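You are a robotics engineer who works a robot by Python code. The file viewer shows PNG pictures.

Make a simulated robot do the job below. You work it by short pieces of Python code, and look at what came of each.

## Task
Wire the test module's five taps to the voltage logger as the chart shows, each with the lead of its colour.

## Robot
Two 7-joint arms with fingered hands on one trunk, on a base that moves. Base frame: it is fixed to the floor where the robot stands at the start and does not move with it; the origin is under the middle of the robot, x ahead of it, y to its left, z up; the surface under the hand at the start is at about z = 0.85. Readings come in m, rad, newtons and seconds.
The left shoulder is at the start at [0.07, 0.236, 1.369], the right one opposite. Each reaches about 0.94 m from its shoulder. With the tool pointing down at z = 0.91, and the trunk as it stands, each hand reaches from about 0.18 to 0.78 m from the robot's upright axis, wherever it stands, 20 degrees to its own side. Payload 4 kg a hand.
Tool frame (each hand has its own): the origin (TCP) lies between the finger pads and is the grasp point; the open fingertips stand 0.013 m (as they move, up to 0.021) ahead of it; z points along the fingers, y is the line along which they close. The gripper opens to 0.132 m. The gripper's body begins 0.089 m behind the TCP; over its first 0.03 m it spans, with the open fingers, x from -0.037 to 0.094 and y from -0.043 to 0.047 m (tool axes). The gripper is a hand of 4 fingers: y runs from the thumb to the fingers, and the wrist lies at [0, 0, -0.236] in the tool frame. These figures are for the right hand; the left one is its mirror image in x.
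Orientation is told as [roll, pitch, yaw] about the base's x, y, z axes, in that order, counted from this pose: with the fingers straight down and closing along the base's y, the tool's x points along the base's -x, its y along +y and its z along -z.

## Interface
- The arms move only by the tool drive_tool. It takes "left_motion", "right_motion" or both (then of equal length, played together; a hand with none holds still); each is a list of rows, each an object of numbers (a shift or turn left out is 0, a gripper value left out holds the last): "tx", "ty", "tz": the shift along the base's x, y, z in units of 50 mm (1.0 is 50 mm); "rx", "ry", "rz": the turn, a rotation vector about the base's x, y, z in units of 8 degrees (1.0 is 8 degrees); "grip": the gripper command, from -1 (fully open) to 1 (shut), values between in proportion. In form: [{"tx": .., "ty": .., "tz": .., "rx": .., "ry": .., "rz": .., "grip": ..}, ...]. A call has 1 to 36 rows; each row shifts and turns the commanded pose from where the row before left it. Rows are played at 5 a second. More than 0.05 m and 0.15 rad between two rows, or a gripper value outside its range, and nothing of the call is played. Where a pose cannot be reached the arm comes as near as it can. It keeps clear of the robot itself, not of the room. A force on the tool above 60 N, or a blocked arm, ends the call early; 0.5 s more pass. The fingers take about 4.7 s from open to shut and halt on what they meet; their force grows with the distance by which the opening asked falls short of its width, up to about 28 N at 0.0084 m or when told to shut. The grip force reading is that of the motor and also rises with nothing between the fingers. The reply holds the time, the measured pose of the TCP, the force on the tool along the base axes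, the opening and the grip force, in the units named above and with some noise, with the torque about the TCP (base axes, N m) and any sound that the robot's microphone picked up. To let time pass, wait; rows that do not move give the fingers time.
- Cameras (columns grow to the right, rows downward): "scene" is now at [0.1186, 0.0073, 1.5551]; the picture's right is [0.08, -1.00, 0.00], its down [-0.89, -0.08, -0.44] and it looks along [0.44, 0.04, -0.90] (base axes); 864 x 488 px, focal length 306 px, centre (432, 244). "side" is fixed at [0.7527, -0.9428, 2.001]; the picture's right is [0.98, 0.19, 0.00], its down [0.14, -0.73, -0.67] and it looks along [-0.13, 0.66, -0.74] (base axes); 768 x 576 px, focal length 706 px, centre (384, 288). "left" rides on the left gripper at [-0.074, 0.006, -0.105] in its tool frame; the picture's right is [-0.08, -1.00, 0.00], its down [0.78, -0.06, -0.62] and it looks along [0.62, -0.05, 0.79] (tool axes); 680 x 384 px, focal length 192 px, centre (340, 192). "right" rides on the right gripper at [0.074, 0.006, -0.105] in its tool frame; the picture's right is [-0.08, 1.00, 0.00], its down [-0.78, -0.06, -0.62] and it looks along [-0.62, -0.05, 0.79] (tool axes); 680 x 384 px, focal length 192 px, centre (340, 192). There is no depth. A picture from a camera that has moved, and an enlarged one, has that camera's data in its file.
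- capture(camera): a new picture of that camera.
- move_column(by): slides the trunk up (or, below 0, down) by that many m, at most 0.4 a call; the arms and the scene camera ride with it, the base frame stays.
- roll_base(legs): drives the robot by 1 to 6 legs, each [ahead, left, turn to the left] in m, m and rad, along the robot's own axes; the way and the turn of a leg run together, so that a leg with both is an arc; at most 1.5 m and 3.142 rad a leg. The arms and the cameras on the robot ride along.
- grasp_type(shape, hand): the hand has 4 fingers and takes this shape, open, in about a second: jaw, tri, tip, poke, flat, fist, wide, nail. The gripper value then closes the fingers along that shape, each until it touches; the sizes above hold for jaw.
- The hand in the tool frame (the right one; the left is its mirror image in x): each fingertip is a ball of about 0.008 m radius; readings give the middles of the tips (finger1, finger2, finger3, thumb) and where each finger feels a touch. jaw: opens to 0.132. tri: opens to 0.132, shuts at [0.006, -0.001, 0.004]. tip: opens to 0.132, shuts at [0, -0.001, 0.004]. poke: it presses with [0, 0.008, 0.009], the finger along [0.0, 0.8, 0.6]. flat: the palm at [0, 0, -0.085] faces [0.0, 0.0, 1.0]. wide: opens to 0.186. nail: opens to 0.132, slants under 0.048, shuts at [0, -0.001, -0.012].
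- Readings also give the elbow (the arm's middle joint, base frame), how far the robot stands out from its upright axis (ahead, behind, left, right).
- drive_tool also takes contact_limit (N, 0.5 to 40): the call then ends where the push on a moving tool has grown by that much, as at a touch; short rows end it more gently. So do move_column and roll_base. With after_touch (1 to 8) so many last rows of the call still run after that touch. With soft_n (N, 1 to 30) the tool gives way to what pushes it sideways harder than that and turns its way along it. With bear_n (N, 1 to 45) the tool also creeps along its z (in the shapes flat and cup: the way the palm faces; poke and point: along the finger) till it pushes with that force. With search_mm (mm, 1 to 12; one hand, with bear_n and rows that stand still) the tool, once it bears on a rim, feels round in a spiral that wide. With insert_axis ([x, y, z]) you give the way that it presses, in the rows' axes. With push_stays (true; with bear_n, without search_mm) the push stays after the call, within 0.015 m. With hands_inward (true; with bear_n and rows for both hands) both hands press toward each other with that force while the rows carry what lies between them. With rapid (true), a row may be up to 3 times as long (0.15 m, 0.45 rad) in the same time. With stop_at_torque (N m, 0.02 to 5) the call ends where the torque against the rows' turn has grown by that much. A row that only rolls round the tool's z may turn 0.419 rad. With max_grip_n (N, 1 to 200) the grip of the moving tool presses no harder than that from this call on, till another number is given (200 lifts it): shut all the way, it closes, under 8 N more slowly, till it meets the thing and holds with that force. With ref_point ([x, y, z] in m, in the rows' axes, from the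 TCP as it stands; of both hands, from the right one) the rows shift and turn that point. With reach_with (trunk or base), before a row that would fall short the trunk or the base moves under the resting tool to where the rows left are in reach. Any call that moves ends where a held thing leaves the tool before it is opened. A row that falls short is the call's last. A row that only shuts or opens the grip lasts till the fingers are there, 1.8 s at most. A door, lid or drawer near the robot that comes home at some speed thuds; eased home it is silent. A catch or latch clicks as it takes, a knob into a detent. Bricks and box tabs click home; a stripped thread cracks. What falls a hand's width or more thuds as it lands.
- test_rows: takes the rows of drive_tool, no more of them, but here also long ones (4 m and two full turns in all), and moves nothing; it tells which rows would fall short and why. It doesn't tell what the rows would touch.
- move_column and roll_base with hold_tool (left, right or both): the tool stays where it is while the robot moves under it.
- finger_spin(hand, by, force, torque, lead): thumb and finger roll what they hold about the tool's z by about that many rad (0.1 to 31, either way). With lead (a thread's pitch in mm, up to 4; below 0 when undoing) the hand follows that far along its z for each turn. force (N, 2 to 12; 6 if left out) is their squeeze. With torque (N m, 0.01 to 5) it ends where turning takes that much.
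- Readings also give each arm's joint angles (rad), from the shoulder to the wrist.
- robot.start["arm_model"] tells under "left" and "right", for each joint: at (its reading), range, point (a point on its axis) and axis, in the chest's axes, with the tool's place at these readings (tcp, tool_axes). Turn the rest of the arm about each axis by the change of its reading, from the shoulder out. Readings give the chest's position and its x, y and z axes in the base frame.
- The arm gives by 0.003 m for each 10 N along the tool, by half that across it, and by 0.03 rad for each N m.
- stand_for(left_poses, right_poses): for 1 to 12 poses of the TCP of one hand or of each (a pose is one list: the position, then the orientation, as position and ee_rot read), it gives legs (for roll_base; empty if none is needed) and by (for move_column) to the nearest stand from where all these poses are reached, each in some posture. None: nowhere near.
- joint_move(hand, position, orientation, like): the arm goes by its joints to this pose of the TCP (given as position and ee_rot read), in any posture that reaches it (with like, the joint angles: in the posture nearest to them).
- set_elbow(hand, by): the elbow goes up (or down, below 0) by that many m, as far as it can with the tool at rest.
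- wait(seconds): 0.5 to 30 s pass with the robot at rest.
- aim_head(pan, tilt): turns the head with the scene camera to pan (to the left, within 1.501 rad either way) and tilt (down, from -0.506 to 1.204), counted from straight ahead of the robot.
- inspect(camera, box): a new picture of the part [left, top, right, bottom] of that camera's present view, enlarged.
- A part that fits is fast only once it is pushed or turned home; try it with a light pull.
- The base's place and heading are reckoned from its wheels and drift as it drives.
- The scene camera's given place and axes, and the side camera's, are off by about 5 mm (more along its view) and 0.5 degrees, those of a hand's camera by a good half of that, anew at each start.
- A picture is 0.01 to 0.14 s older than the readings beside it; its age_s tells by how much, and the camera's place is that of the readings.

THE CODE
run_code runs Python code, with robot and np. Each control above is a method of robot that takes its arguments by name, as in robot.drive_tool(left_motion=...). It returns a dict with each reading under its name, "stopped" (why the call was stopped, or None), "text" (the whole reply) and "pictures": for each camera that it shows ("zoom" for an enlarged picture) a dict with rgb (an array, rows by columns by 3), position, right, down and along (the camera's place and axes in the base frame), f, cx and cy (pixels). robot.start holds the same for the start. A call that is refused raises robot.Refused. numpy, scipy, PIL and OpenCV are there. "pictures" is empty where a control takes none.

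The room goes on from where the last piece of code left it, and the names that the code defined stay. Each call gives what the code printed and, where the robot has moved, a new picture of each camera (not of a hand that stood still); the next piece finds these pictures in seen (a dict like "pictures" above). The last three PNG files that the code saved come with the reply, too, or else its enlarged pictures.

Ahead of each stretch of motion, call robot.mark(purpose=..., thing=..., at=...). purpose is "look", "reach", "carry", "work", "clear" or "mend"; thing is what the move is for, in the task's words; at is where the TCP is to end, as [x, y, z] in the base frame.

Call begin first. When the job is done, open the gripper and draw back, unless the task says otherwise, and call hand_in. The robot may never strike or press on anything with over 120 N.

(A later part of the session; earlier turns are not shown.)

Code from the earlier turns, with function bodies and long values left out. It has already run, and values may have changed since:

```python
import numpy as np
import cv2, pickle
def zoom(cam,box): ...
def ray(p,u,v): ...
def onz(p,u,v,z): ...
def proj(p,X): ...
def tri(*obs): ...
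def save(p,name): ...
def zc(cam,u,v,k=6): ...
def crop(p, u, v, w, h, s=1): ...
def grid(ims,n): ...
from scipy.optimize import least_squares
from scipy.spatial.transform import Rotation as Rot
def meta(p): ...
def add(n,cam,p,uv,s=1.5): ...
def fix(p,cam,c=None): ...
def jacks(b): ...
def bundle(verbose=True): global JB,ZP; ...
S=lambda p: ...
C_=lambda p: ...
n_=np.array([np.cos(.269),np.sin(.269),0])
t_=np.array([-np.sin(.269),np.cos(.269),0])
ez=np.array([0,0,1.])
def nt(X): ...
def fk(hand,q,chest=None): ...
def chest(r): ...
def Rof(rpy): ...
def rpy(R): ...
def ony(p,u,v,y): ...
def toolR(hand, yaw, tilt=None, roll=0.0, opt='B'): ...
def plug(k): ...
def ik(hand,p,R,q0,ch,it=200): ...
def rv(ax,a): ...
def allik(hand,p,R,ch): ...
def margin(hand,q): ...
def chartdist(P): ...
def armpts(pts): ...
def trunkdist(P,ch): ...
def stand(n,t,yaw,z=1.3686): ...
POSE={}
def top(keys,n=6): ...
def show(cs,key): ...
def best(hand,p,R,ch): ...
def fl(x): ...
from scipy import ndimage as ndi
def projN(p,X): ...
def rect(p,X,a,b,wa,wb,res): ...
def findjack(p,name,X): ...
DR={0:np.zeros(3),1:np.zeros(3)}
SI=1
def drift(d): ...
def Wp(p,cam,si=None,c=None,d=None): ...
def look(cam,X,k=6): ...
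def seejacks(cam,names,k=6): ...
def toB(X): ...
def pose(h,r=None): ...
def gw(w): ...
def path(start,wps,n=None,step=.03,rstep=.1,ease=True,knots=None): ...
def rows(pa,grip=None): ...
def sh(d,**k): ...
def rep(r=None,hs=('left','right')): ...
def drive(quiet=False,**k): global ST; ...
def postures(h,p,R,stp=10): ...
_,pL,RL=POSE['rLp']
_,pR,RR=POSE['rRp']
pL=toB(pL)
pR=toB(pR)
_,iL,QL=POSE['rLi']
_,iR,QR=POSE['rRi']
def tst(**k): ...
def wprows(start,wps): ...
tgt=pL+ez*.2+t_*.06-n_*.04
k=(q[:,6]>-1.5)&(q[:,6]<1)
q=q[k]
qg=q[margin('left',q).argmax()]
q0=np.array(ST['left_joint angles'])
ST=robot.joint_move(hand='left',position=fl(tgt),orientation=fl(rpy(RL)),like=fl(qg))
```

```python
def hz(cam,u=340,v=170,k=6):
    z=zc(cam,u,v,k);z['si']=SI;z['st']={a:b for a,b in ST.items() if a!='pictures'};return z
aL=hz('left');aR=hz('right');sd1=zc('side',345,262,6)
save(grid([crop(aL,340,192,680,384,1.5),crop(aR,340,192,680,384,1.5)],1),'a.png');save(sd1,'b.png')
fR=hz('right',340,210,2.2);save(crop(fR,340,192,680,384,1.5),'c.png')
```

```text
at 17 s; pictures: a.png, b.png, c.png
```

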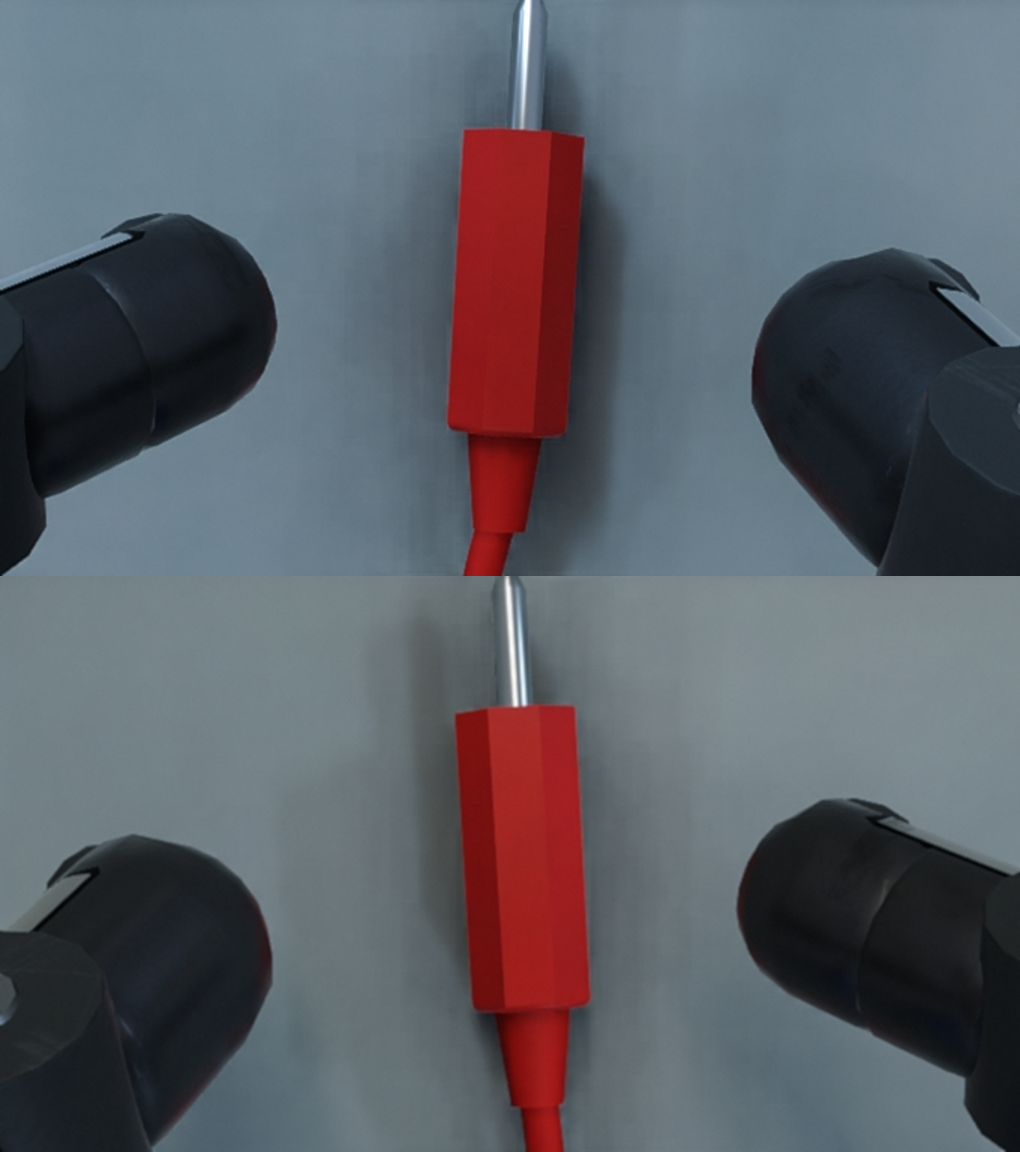

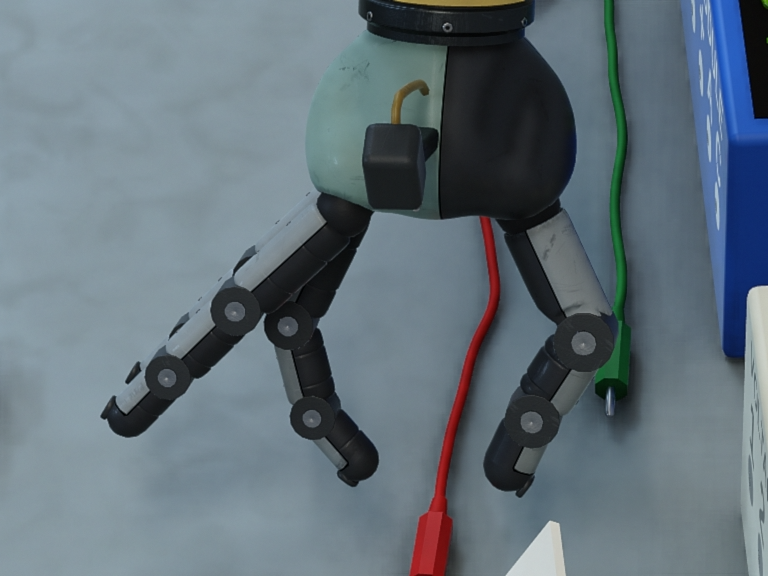

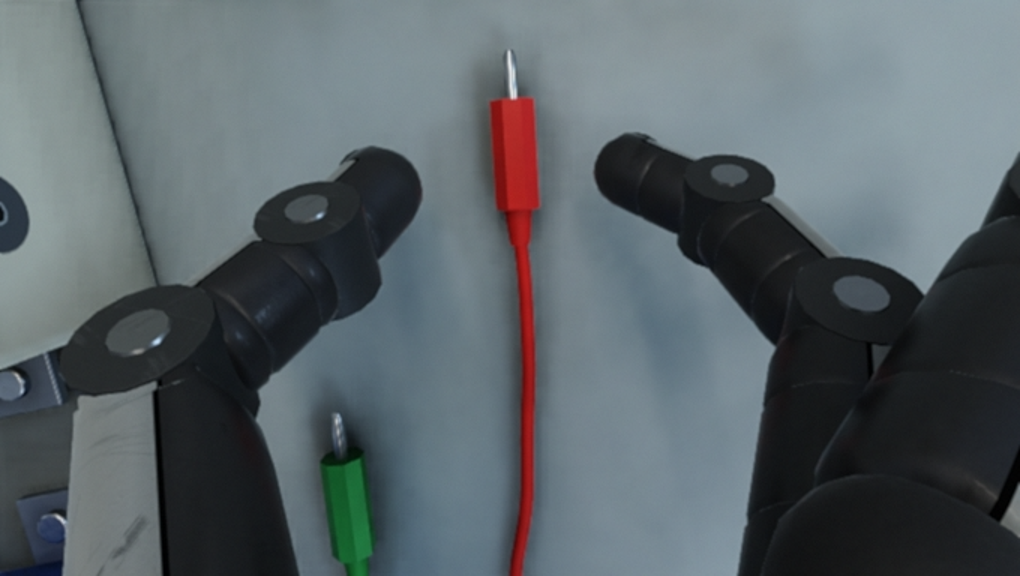

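```python
from scipy.spatial import ConvexHull
DIM=dict(w=.012,L=.030,pin=.014,pr=.00175,b0=.0038,b1=.0027,bl=.010)
def plugR(x): return Rot.from_euler('xyz',[x[5],-x[4],x[3]]).as_matrix()  # x: F(3), yaw, pitch up, roll
def parts(x,D=None):
    D=D or DIM;R=plugR(x)
    def ring(a,r,n,o=0): 
        t=o+np.arange(n)*2*np.pi/n;return np.c_[np.full(n,a),r*np.cos(t),r*np.sin(t)]
    rc=D['w']/2/np.cos(np.pi/8)
    P=[np.r_[ring(0,rc,8,np.pi/8),ring(-D['L']+.0005,rc,8,np.pi/8),ring(-D['L'],rc-.0005,8,np.pi/8)],
       np.r_[ring(0,D['pr'],16),ring(D['pin']-.002,D['pr'],16),ring(D['pin'],.0008,16)],
       np.r_[ring(-D['L'],D['b0'],16),ring(-D['L']-D['bl'],D['b1'],16)]]
    return [p@R.T+x[:3] for p in P]
def fingermask(p,h,st,grow=.002):
    m=np.zeros(p['rgb'].shape[:2],np.uint8);o,R=pose(h,st);tips=np.array(st[h+'_fingertips'])
    for i,r,d in((1,.0075,[0,.017,-.012]),(3,.0085,[0,-.009,-.015])):
        for s in np.linspace(0,2,7):
            X=o+R@(tips[i]+s*np.array(d));uv=projN(p,X);cv2.circle(m,(int(uv[0]),int(uv[1])),int((r+grow)*p['f']/((X-p['position'])@p['along'])),1,-1)
    return m
def edges(p,x,rng,mask,off,use=(0,1,2)):
    P=parts(x);H=[];img=ndi.gaussian_filter(p['rgb'].astype(np.float32),(.8,.8,0));out=[]
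    for a in P:
        uv=projN(p,a)+off;H.append((uv,ConvexHull(uv).vertices))
    hh,ww=img.shape[:2];ts=np.arange(-rng,rng+.01,.25)
    for k in use:
        uv,vs=H[k]
        for i,j in zip(vs,np.roll(vs,-1)):
            e=uv[j]-uv[i];L=np.linalg.norm(e)
            if L<2.5: continue
            nr=np.array([e[1],-e[0]])/L;N=max(1,int(L/5))
            for s in (np.arange(N)+.5)/N:
                c=uv[i]+s*e
                if not(4<c[0]<ww-4 and 4<c[1]<hh-4): continue
                if mask is not None and mask[int(c[1]),int(c[0])]: continue
                if any(cv2.pointPolygonTest(H[m][0][H[m][1]].astype(np.float32),(float(c[0]),float(c[1])),True)>-3 for m in range(3) if m!=k): continue
                if k==2 and i>=16 and j>=16: continue
                q=c+ts[:,None]*nr-.5
                pr=np.stack([ndi.map_coordinates(img[...,ch],[q[:,1],q[:,0]],order=1,mode='nearest') for ch in range(3)],1)
                g=np.linalg.norm(ndi.gaussian_filter1d(pr,2,axis=0,order=1,mode='nearest'),axis=1)*4;b=g.argmax()
                if g[b]>3 and 0<b<len(ts)-1: out.append((k,i,j,s,nr,c+ts[b]*nr))
    return out
def fitplug(views,x0,sig,rngs=(25,10,5,3),xinit=None):
    # views: list of (pic, mask, sigma of a free picture offset in px)
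    x0=np.array(x0,float);sig=np.array(sig,float);y=np.r_[x0 if xinit is None else xinit,np.zeros(2*len(views))]
    for i,v in enumerate(views):
        if len(v)>3:y[6+2*i:8+2*i]=v[3]
    for it,rng in enumerate(rngs):
        E=[edges(v[0],y[:6],rng,v[1],y[6+2*i:8+2*i],(0,) if rng>8 else (0,1,2)) for i,v in enumerate(views)]
        def res(y):
            P=parts(y[:6]);r=[(y[:6]-x0)/sig]
            for i,(v,e) in enumerate(zip(views,E)):
                o=y[6+2*i:8+2*i];r.append(o/v[2])
                if e:
                    X=np.array([P[k][a]*(1-s)+P[k][b]*s for k,a,b,s,_,_ in e])
                    r.append(((projN(v[0],X)+o-np.array([a[5] for a in e]))*np.array([a[4] for a in e])).sum(1)/1.5)
            return np.concatenate(r)
        s=least_squares(res,y,x_scale=np.r_[sig,np.ones(2*len(views))],loss='soft_l1',f_scale=.7);y=s.x
    ims=[]
    for i,(v,e) in enumerate(zip(views,E)):
        im=v[0]['rgb'].copy()
        for a in parts(y[:6]):
            uv=projN(v[0],a)+y[6+2*i:8+2*i]-.5;cv2.polylines(im,[np.round(uv[ConvexHull(uv).vertices]*16).astype(np.int32)],True,(0,255,255),1,cv2.LINE_AA,4)
        ims.append(im)
    return y[:6],ims,(round(float(np.median(np.abs(s.fun[6:])))*1.5,2),[len(e) for e in E],np.round(y[6:],1))
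def axis(x): return plugR(x)[:,0]
def guess(k):
    t,yaw,d=plug(k);return np.r_[toB(t-d*.014),yaw-DR[SI][2],0,0]
def seeplug(h,x0,sig=(.004,.004,.004,.1,.001,.001),k=5,rngs=(25,10,5,3)):
    p=fix(robot.capture(camera=h)['pictures'][h],h);u,v=projN(p,x0[:3]-axis(x0)*.013)
    z=fix(hz(h,u,v,k),h);x,ims,inf=fitplug([(z,fingermask(z,h,ST),.01)],x0,sig,rngs)
    print(h,'front ntz',nt(x[:3]),'ypr deg',np.round(np.degrees(x[3:]),1),'d mm',np.round(nt(x[:3]-x0[:3])*1000,1),inf)
    return x,ims[0],z
xL,i1,zL=seeplug('left',guess('rL'));xR,i2,zR=seeplug('right',guess('rR'))
for h,z,im in(('left',zL,i1),('right',zR,i2)):
    m=fingermask(z,h,ST,0).astype(bool);im[m^ndi.binary_erosion(m)]=(255,255,0)
save(cv2.resize(grid([i1,i2],1),None,fx=1.5,fy=1.5,interpolation=cv2.INTER_CUBIC),'a.png')
```

```text
left front ntz [0.62   0.3928 0.854 ] ypr deg [95.8 -0.   0. ] d mm [-0.5 -0.8  0.6] (0.28, [123], array([-0.,  0.]))
right front ntz [ 0.4748 -0.1385  0.8539] ypr deg [-84.2  -0.    0. ] d mm [-1.8  0.6  0.7] (0.21, [120], array([-0.,  0.]))
at 17 s; pictures: a.png
```

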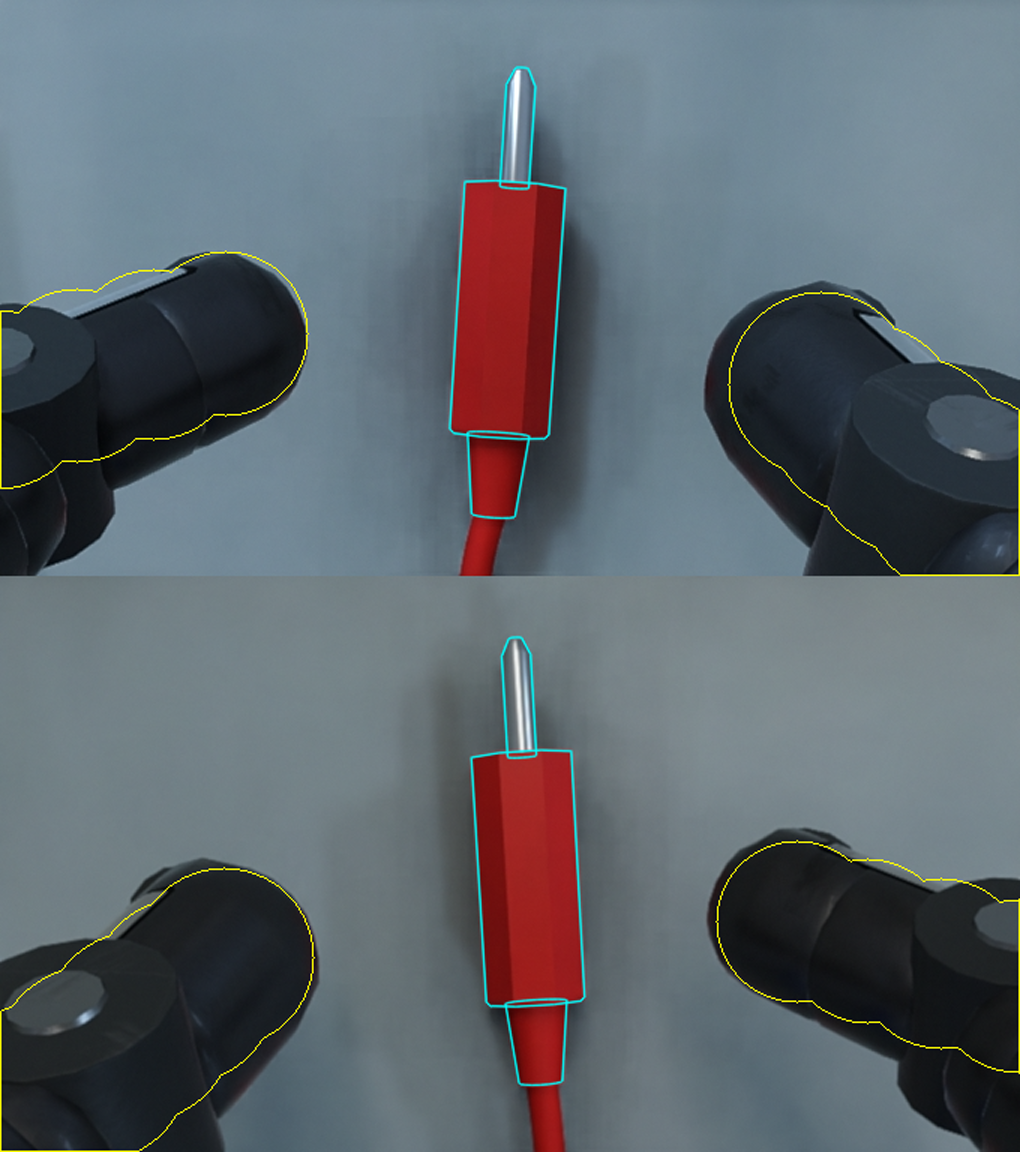

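```python
TIP=np.array([0,0,.0045]);BACK=.0235
def grasp_pose(h,x,dz=.003,back=None):
    R=toolR(h,x[3]);return x[:3]-axis(x)*(back or BACK)+ez*dz-R@TIP,R
gL_=grasp_pose('left',xL);gR_=grasp_pose('right',xR);print(nt(gL_[0]),nt(gR_[0]))
robot.mark(purpose='reach',thing='red lead, both plugs',at=fl(gR_[0]))
drive(left_motion=rows(path(pose('left'),[(gL_[0]+ez*.005,gL_[1])],n=5),gw(.024)),right_motion=rows(path(pose('right'),[(gR_[0]+ez*.005,gR_[1])],n=5),gw(.024)))
xL,i1,zL=seeplug('left',xL);xR,i2,zR=seeplug('right',xR)
gL_=grasp_pose('left',xL);gR_=grasp_pose('right',xR);print(nt(gL_[0]),nt(gR_[0]))
drive(right_motion=rows(path(pose('right'),[(gR_[0]+ez*.002,gR_[1]),(gR_[0]-ez*.004,gR_[1])],n=9,ease=False)),contact_limit=2.5)
xR,i2,zR=seeplug('right',xR)
sd1=zc('side',350,296,6);save(sd1,'b.png')
save(cv2.resize(grid([i1,i2],1),None,fx=1.5,fy=1.5,interpolation=cv2.INTER_CUBIC),'a.png')
```

```text
[0.6157 0.3673 0.8608] [ 0.4791 -0.113   0.8607]
t 18.5 stopped: None ["left joints allow a turn about the tool's z of: [2.443, -6.283]", "right joints allow a turn about the tool's z of: [3.316, -2.793]"]
  left ntz [0.6156 0.366  0.866 ] rpy [-0.005 -0.561  1.678] F(ntz) [-0.3 -0.6 -0.8] T [-0.05, -0.03, 0.01] w 0.0226 gf 0.0
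      q [ 1.26  0.17 -2.24  0.9  -1.22 -0.24 -0.74] marg 0.25 elbow [0.43 0.34 1.32] chart 0.55 tips [-0.0001, 0.0195, 0.0065] [-0.0005, -0.021, 0.0031]
  right ntz [ 0.4799 -0.1128  0.866 ] rpy [0.003 0.556 1.678] F(ntz) [ 0.4 -0.   0. ] T [0.0, 0.05, -0.01] w 0.0237 gf 0.0
      q [ 1.35 -0.1  -2.46  1.15 -1.24  0.04 -0.12] marg 0.1 elbow [ 0.41 -0.11  1.35] chart 0.333 tips [0.0004, 0.0193, 0.0053] [0.0003, -0.0214, 0.0027]
left front ntz [0.6223 0.4008 0.8061] ypr deg [95.5 -0.   0. ] d mm [  2.3   8.  -47.9] (0.51, [83], array([ 0., -0.]))
right front ntz [ 0.4746 -0.1382  0.8538] ypr deg [-84.1  -0.    0. ] d mm [-0.1  0.3 -0.1] (0.2, [158], array([-0.,  0.]))
[0.6179 0.3753 0.8129] [ 0.4789 -0.1127  0.8606]
t 19.9 stopped: stopped in row 4 (right hand): the force on the tool changed by as much as was asked; the commanded pose now lies on the row's line, as far along as the tool got ["right joints allow a turn about the tool's z of: [3.316, -2.793]", "stopped in row 4 (right hand): the force on the tool changed by as much as was asked; the commanded pose now lies on the row's line, as far along as the tool got"]
  right ntz [ 0.4786 -0.1132  0.8647] rpy [-0.001  0.567  1.668] F(ntz) [0.3 0.8 0.7] T [-0.01, 0.01, -0.01] w 0.024 gf 0.1
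      q [ 1.34 -0.1  -2.46  1.13 -1.25  0.05 -0.12] marg 0.1 elbow [ 0.4  -0.11  1.35] chart 0.334 tips [0.0004, 0.0193, 0.0053] [0.0002, -0.0222, 0.0029]
right front ntz [ 0.4737 -0.139   0.854 ] ypr deg [-84.1  -0.    0. ] d mm [-0.9 -0.8  0.3] (0.18, [153], array([0., 0.]))
at 20 s; pictures: scene, right, left, side, b.png, a.png
```

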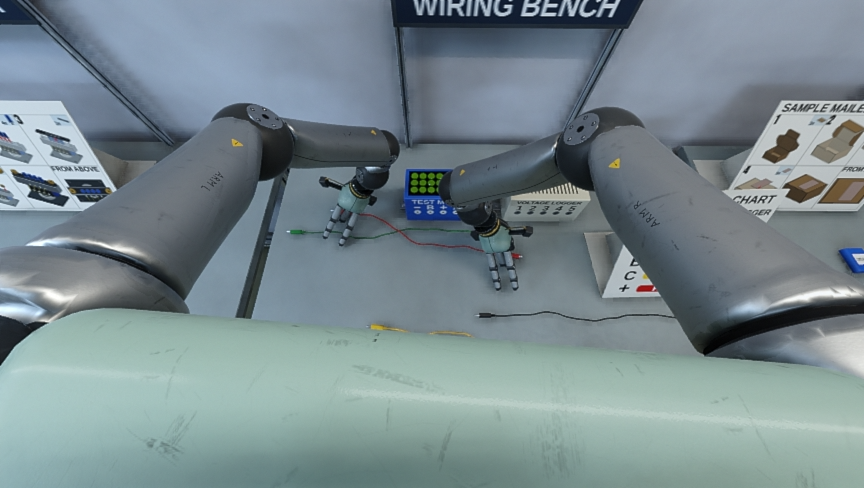

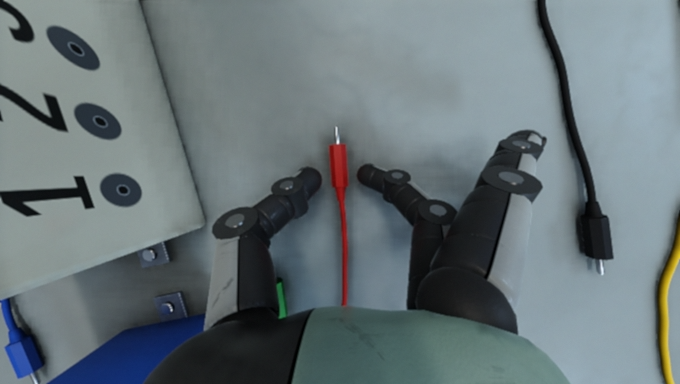

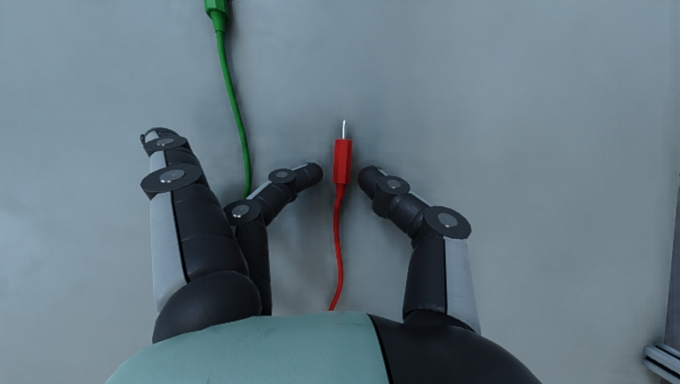

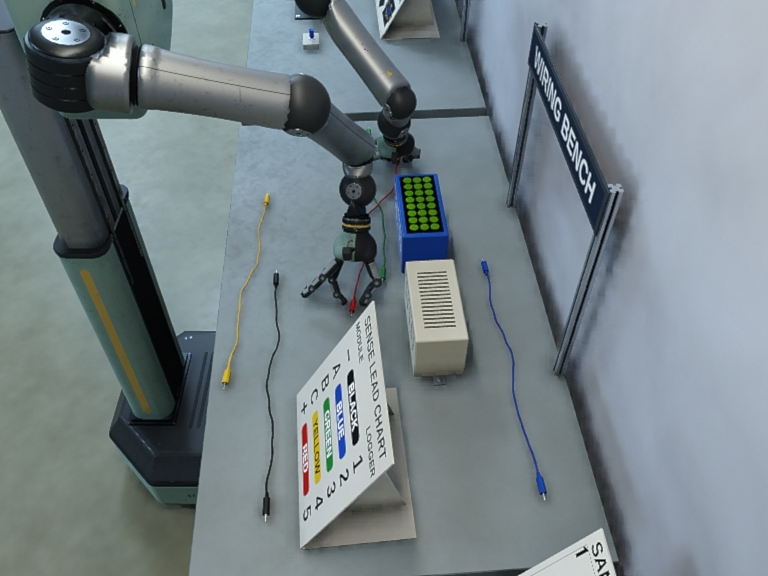

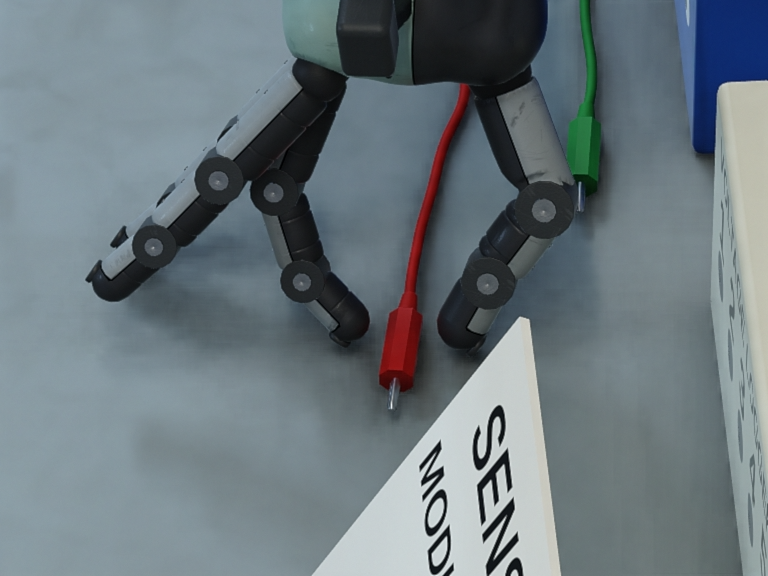

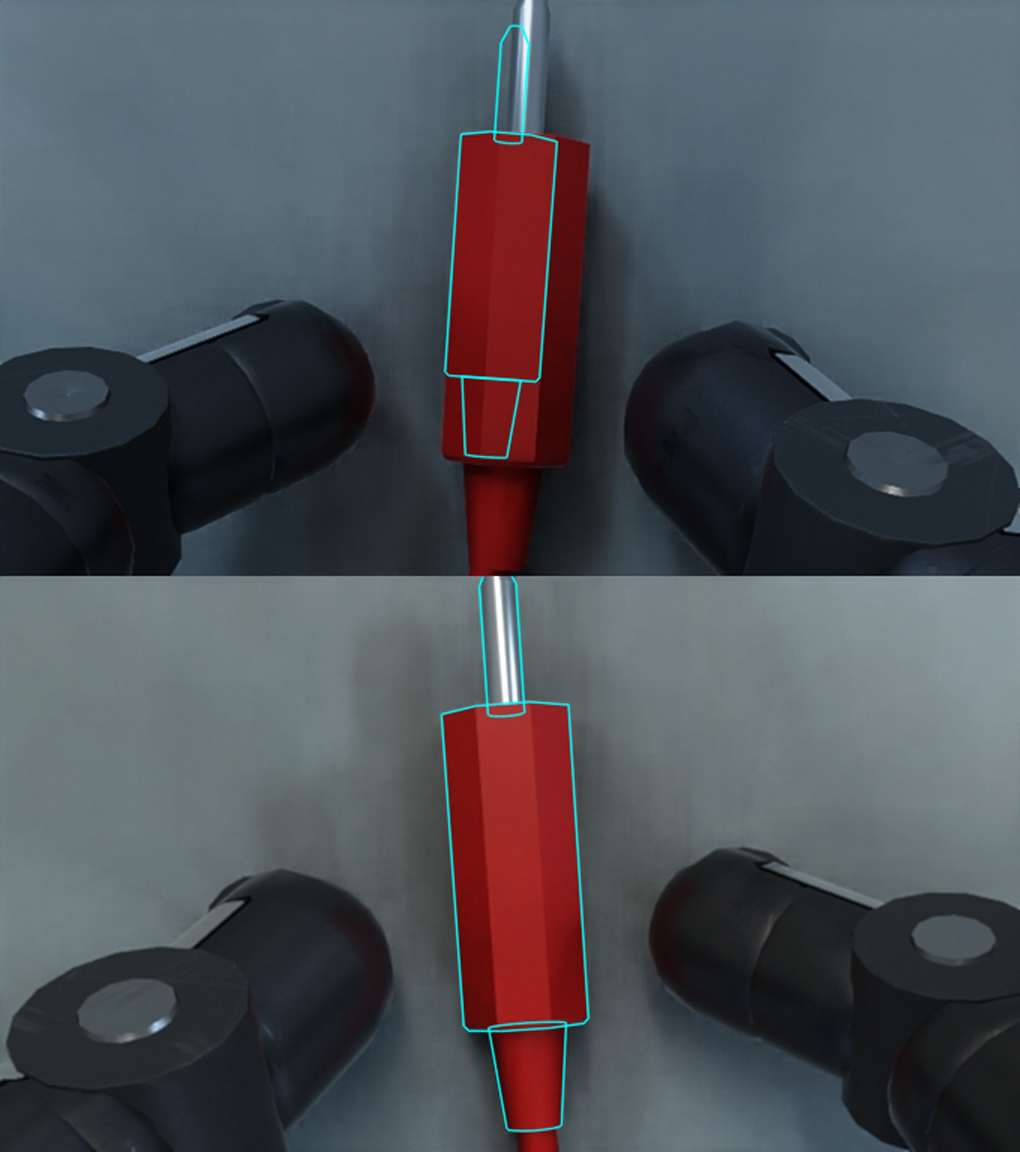

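```python
def plugness(rgb,c):
    f=ndi.gaussian_filter(rgb.astype(np.float32),(.7,.7,0));s=f.sum(2)+12;r,g,b=f[...,0],f[...,1],f[...,2]
    if c=='r': return np.clip((r-g)/s/.35,0,1)
    if c=='g': return np.clip(((g-(r+b)/2)/s-.03)/.2,0,1)
    if c=='b': return np.clip(((b-(r+g)/2)/s-.1)/.25,0,1)
    if c=='y': return np.clip(((r+g)/2-b)/s/.3,0,1)
    return np.clip(1-(s-90)/120,0,1)
def coarse(p,x,c,mask,rad=60):
    T=np.zeros(p['rgb'].shape[:2],np.uint8)
    for a in parts(x)[::2]:
        uv=projN(p,a)-.5;cv2.fillConvexPoly(T,np.round(uv[ConvexHull(uv).vertices]).astype(np.int32),1)
    K=T.astype(np.float32)-(ndi.binary_dilation(T,iterations=10)&(T==0))
    K[ndi.binary_erosion(T,iterations=10)]=.15
    I=plugness(p['rgb'],c)-.5
    if mask is not None:I[mask>0]=0
    Rr=cv2.matchTemplate(np.pad(I,rad).astype(np.float32),K.astype(np.float32),cv2.TM_CCORR)
    j,i=np.unravel_index(Rr.argmax(),Rr.shape);return np.array([i-rad,j-rad],float)
def fitplug(views,x0,sig,c,rngs=(12,7,4,3)):
    x0=np.array(x0,float);sig=np.array(sig,float);y=np.r_[x0,np.zeros(2*len(views))]
    for i,v in enumerate(views):
        p=v[0];o=coarse(p,y[:6],c,v[1])
        if i==0: y[:3]+=(p['right']*o[0]+p['down']*o[1])/p['f']*((x0[:3]-p['position'])@p['along'])
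        else: y[6+2*i:8+2*i]=o
    for it,rng in enumerate(rngs):
        E=[edges(v[0],y[:6],rng if i==0 else min(rng,5),v[1],y[6+2*i:8+2*i],(0,) if rng>8 else (0,1,2)) for i,v in enumerate(views)]
        def res(y):
            P=parts(y[:6]);r=[(y[:6]-x0)/sig]
            for i,(v,e) in enumerate(zip(views,E)):
                o=y[6+2*i:8+2*i];r.append(o/v[2])
                if e:
                    X=np.array([P[k][a]*(1-s)+P[k][b]*s for k,a,b,s,_,_ in e])
                    d=((projN(v[0],X)+o-np.array([a[5] for a in e]))*np.array([a[4] for a in e])).sum(1)
                    r.append(np.sign(d)*np.sqrt(2*(np.sqrt(1+d*d)-1))/1.2)
            return np.concatenate(r)
        s=least_squares(res,y,x_scale=np.r_[sig,np.ones(2*len(views))]);y=s.x
    ims=[]
    for i,(v,e) in enumerate(zip(views,E)):
        im=v[0]['rgb'].copy()
        for a in parts(y[:6]):
            uv=projN(v[0],a)+y[6+2*i:8+2*i]-.5;cv2.polylines(im,[np.round(uv[ConvexHull(uv).vertices]*16).astype(np.int32)],True,(0,255,255),1,cv2.LINE_AA,4)
        ims.append(im)
    return y[:6],ims,(round(float(np.median(np.abs(s.fun[6:])))*1.2,2),[len(e) for e in E],np.round(y[6:],1))
def seeplug(h,x0,c,sig=(.004,.004,.003,.1,.001,.001),k=4.5,rngs=(12,7,4,3)):
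    p=fix(robot.capture(camera=h)['pictures'][h],h);u,v=projN(p,x0[:3]-axis(x0)*.012)
    z=fix(hz(h,u,v,k),h);x,ims,inf=fitplug([(z,fingermask(z,h,ST,.0025),.01)],x0,sig,c,rngs)
    print(h,'front ntz',nt(x[:3]),'ypr deg',np.round(np.degrees(x[3:]),1),'d mm',np.round(nt(x[:3]-x0[:3])*1000,1),inf[:2])
    return x,ims[0],z
def up(im,s=1.5): return cv2.resize(im['rgb'] if isinstance(im,dict) else im,None,fx=s,fy=s,interpolation=cv2.INTER_CUBIC)
xL,i1,zL=seeplug('left',guess('rL'),'r');xR,i2,zR=seeplug('right',xR,'r')
x,ims,inf=fitplug([(zR,None,.01),(S(sd1),None,30)],xR,(.004,.004,.003,.1,.001,.001),'r');print(inf)
off=inf[2][2:];im=up(ims[1][230:430,250:550],4)
o,R=pose('right')
for i,r in((1,.008),(3,.009)):
    for dz,col in((0,(255,255,0)),(-.004,(0,255,0))):
        X=o+R@np.array(ST['right_fingertips'][i])+ez*dz;uv=(projN(S(sd1),X)+off-[250,230])*4
        cv2.circle(im,(int(uv[0]),int(uv[1])),int(4*r*sd1['f']/((X-sd1['position'])@sd1['along'])),col,1)
save(im,'b.png');save(up(grid([i1,i2],1)),'a.png')
```

```text
left front ntz [0.6204 0.3934 0.854 ] ypr deg [95.8 -0.   0. ] d mm [-0.1 -0.2  0.7] (0.28, [141])
right front ntz [ 0.4737 -0.1391  0.8537] ypr deg [-84.1  -0.    0. ] d mm [ 0.  -0.  -0.3] (0.23, [139])
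(0.29, [139, 40], array([ 0., -0.,  7., -5.]))
at 20 s; pictures: b.png, a.png
```

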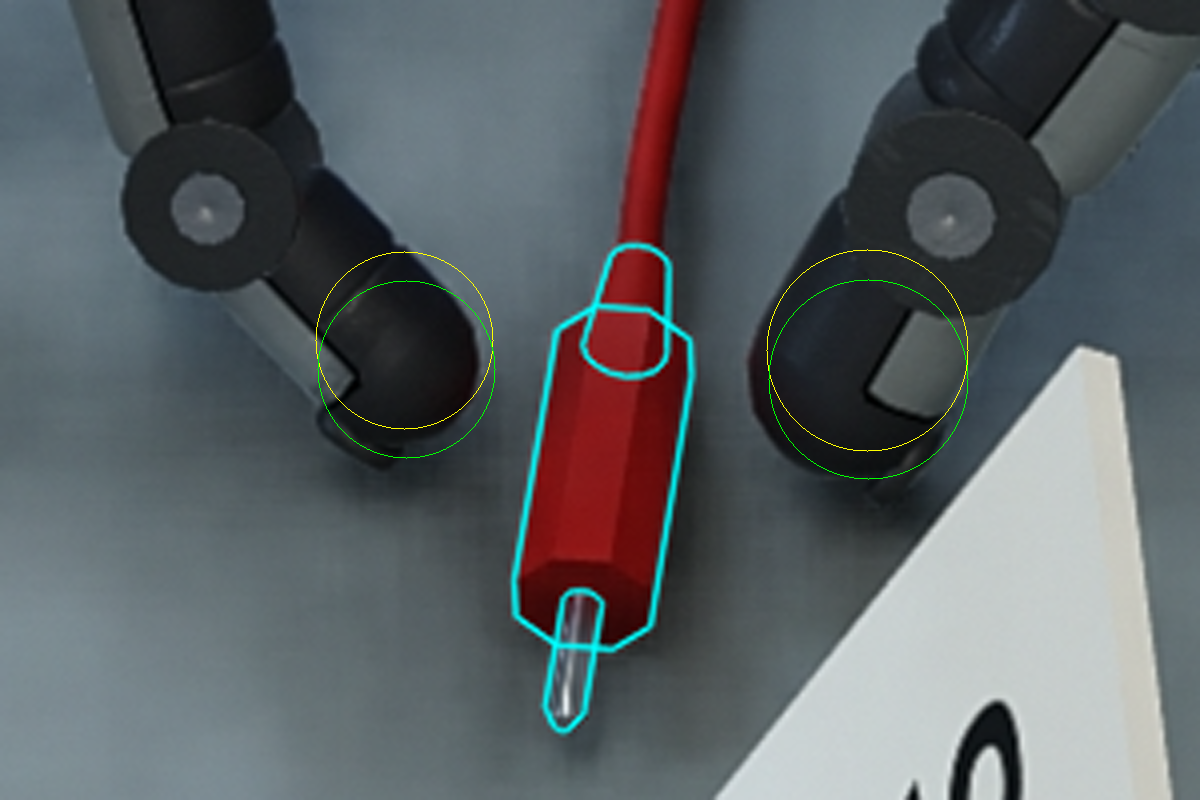

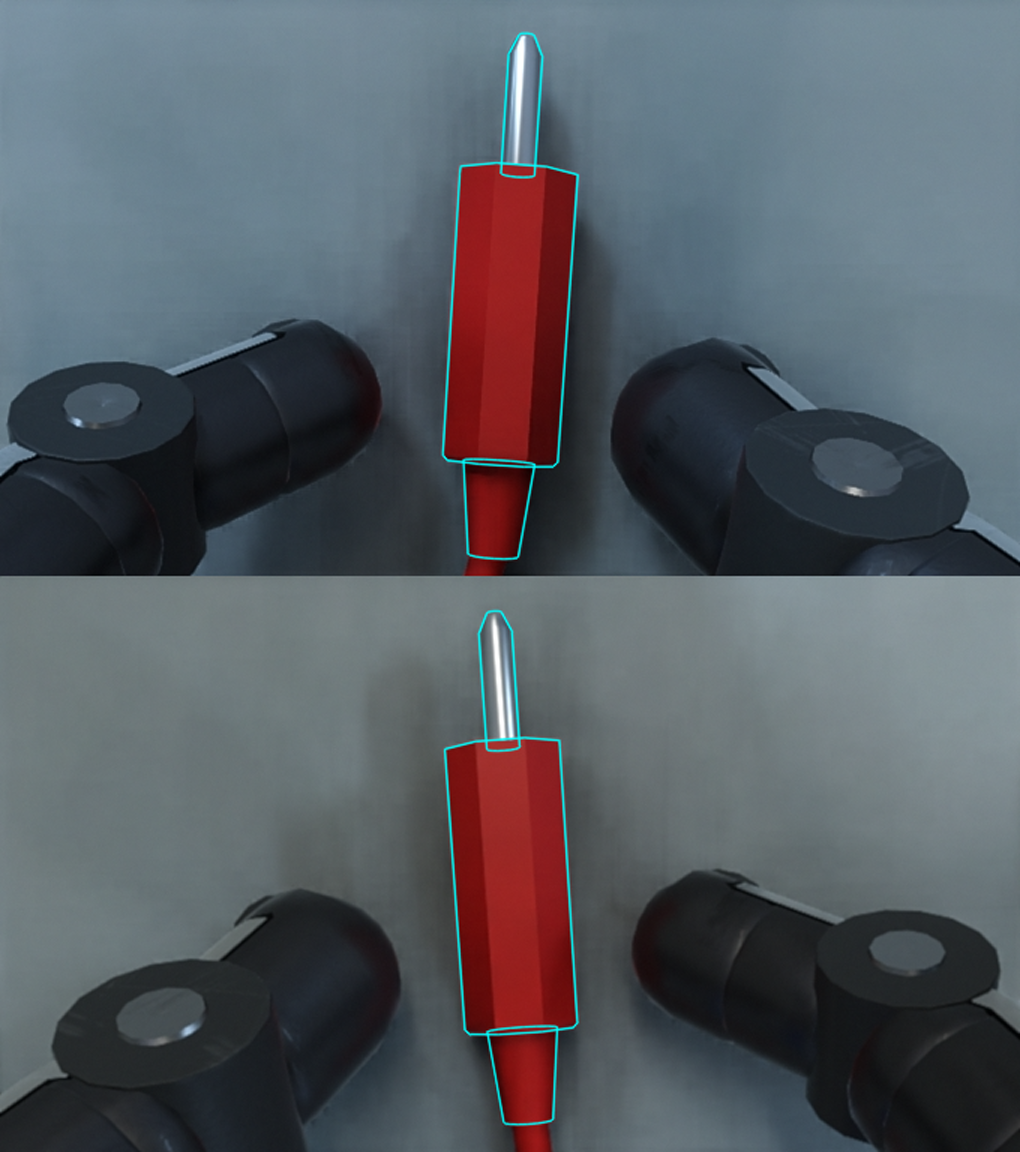

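```python
gL_=grasp_pose('left',xL);gR_=grasp_pose('right',xR)
dL=(gL_[0]-pose('left')[0])*[1,1,0];dR=(gR_[0]-pose('right')[0])*[1,1,0];print(nt(dL),nt(dR))
try:
    drive(left_motion=[sh(dL*.5-ez*.001),{},{},{}],right_motion=[sh(dR*.5),{},{},{}],bear_n=3,insert_axis=[0,0,-1])
except robot.Refused as e:
    print('refused',e)
print(ST['text'])
```

```text
[ 0.0006  0.0021 -0.    ] [-0.0006 -0.0004 -0.    ]
t 20.9 stopped: None ['left_mean force: [-0.01, -0.11, 3.98]', 'left_touch: [-, -, -, [0.0067, -0.0239, 0.0146]]', 'right_mean force: [0.4, -0.67, 3.39]', 'right_touch: [-, -, -, [-0.0064, -0.0234, 0.0147]]', "left joints allow a turn about the tool's z of: [2.443, -6.283]", "right joints allow a turn about the tool's z of: [3.316, -2.793]"]
  left ntz [0.6161 0.3662 0.8656] rpy [-0.009 -0.561  1.679] F(ntz) [0.3 0.3 5.2] T [0.01, -0.08, 0.03] w 0.0239 gf 0.0
      q [ 1.26  0.17 -2.24  0.89 -1.22 -0.24 -0.74] marg 0.25 elbow [0.43 0.34 1.32] chart 0.551 tips [0.0003, 0.0196, 0.0054] [-0.0005, -0.021, 0.0031]
  right ntz [ 0.4782 -0.1128  0.8644] rpy [-0.003  0.566  1.668] F(ntz) [-0.9 -0.3  2.8] T [0.0, -0.07, -0.04] w 0.0239 gf 0.1
      q [ 1.34 -0.11 -2.47  1.13 -1.25  0.04 -0.12] marg 0.1 elbow [ 0.4  -0.1   1.34] chart 0.335 tips [0.0004, 0.0193, 0.0053] [0.0002, -0.0222, 0.0029]
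time_s: 20.9
left_position: [0.4966, 0.5168, 0.8656]
left_ee_rot: [-0.009, -0.561, 1.679]
left_contact_force: [0.2, 0.4, 5.2]
left_mean force: [-0.01, -0.11, 3.98]
left_torque: [0.01, -0.08, 0.03]
left_gripper_width: 0.0239
left_finger_force: 0.0
left_shape: tip
left_fingertips: [[-0.0226, 0.1027, -0.0125], [0.0003, 0.0196, 0.0054], [0.023, 0.1008, -0.0119], [-0.0005, -0.021, 0.0031]]
left_touch: [-, -, -, [0.0067, -0.0239, 0.0146]]
left_joint angles: [1.258, 0.166, -2.236, 0.888, -1.215, -0.237, -0.744]
left_elbow: [0.3257, 0.4492, 1.3243]
right_position: [0.491, 0.0184, 0.8644]
right_ee_rot: [-0.003, 0.566, 1.668]
right_contact_force: [-0.8, -0.5, 2.8]
right_mean force: [0.4, -0.67, 3.39]
right_torque: [0.0, -0.07, -0.04]
right_gripper_width: 0.0239
right_finger_force: 0.1
right_shape: tip
right_fingertips: [[0.0228, 0.1, -0.0101], [0.0004, 0.0193, 0.0053], [-0.0232, 0.0999, -0.01], [0.0002, -0.0222, 0.0029]]
right_touch: [-, -, -, [-0.0064, -0.0234, 0.0147]]
right_joint angles: [1.337, -0.106, -2.466, 1.129, -1.248, 0.045, -0.119]
right_elbow: [0.4174, 0.0081, 1.3439]
left joints allow a turn about the tool's z of: [2.443, -6.283]
right joints allow a turn about the tool's z of: [3.316, -2.793]
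trunk travel left (down, up): [-0.928, 0.012]
robot x, y, heading: [-0.0145, 0.1064, 0.192]
stands out: [0.639, 0.288, 0.353, 0.298]
chest position: [-0.0048, 0.109, 1.4477]
chest axes: [[0.9816, 0.191, -0.0036], [-0.191, 0.9816, -0.0004], [0.0034, 0.0011, 1.0]]
head pan, tilt: [0.084, 1.112]
at 21 s; pictures: scene, side
```

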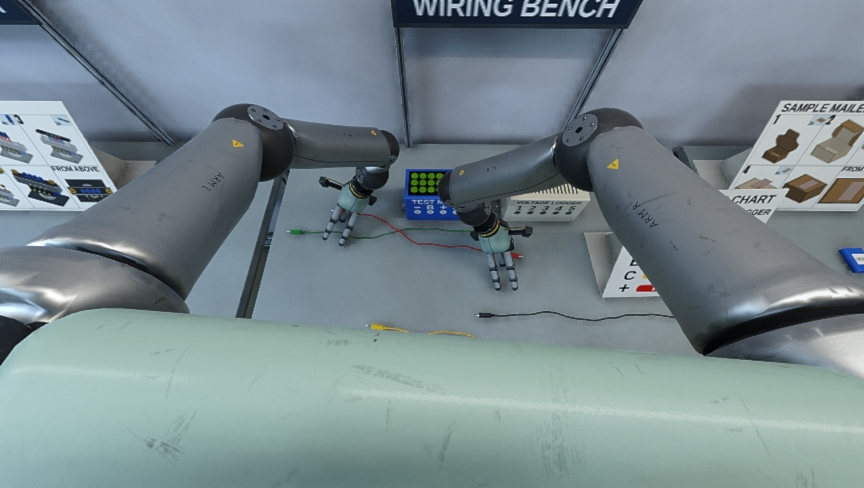

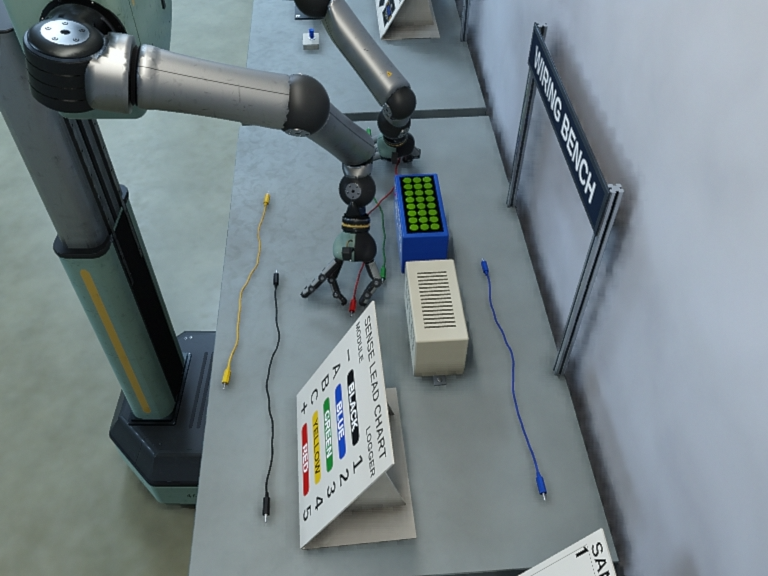

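```python
drive(left_motion=[{'grip':1},{}],right_motion=[{'grip':1},{}],bear_n=3,insert_axis=[0,0,-1],max_grip_n=8)
FREE=(.004,.004,.003,.15,.15,.15)
xL,i1,zL=seeplug('left',xL,'r',FREE);xR,i2,zR=seeplug('right',xR,'r',FREE)
sd1=zc('side',350,296,6);save(up(sd1['rgb'][200:430,250:550],4),'b.png');save(up(grid([i1,i2],1)),'a.png')
```

```text
t 22.8 stopped: None ['left_mean force: [-0.21, 0.13, 2.25]', 'left_touch: [-, [0.0012, 0.0044, 0.0076], [0.0276, 0.0927, 0.0019], [0.0023, -0.008, 0.0069]]', 'right_mean force: [0.49, -0.25, 2.87]', 'right_touch: [-, [-0.0009, 0.0025, 0.007], [-0.0267, 0.0933, 0.0001], [-0.0022, -0.0094, 0.0074]]', "left joints allow a turn about the tool's z of: [2.443, -6.283]", "right joints allow a turn about the tool's z of: [3.316, -2.793]"]
  left ntz [0.6162 0.367  0.8651] rpy [-0.002 -0.562  1.677] F(ntz) [ 0.6 -0.3  2.6] T [-0.05, 0.15, 0.06] w 0.0079 gf 5.2
      q [ 1.26  0.17 -2.24  0.89 -1.22 -0.23 -0.75] marg 0.25 elbow [0.43 0.34 1.32] chart 0.552 tips [-0.0002, 0.0102, 0.0047] [-0.0003, -0.0136, 0.0037]
  right ntz [ 0.4773 -0.1115  0.8651] rpy [0.004 0.564 1.669] F(ntz) [-0.7  0.1  4.7] T [0.06, 0.26, -0.01] w 0.0082 gf 5.2
      q [ 1.34 -0.1  -2.46  1.13 -1.25  0.05 -0.12] marg 0.1 elbow [ 0.4  -0.1   1.34] chart 0.335 tips [-0.0003, 0.0087, 0.0048] [0.0001, -0.0148, 0.003]
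left front ntz [0.6221 0.3929 0.852 ] ypr deg [94.3 -5.6  3. ] d mm [ 1.7 -0.5 -2. ] (0.28, [98])
right front ntz [ 0.4778 -0.1392  0.8512] ypr deg [-82.8  -9.2  -1.9] d mm [ 4.  -0.2 -2.6] (0.39, [92])
at 23 s; pictures: scene, right, left, side, b.png, a.png
```

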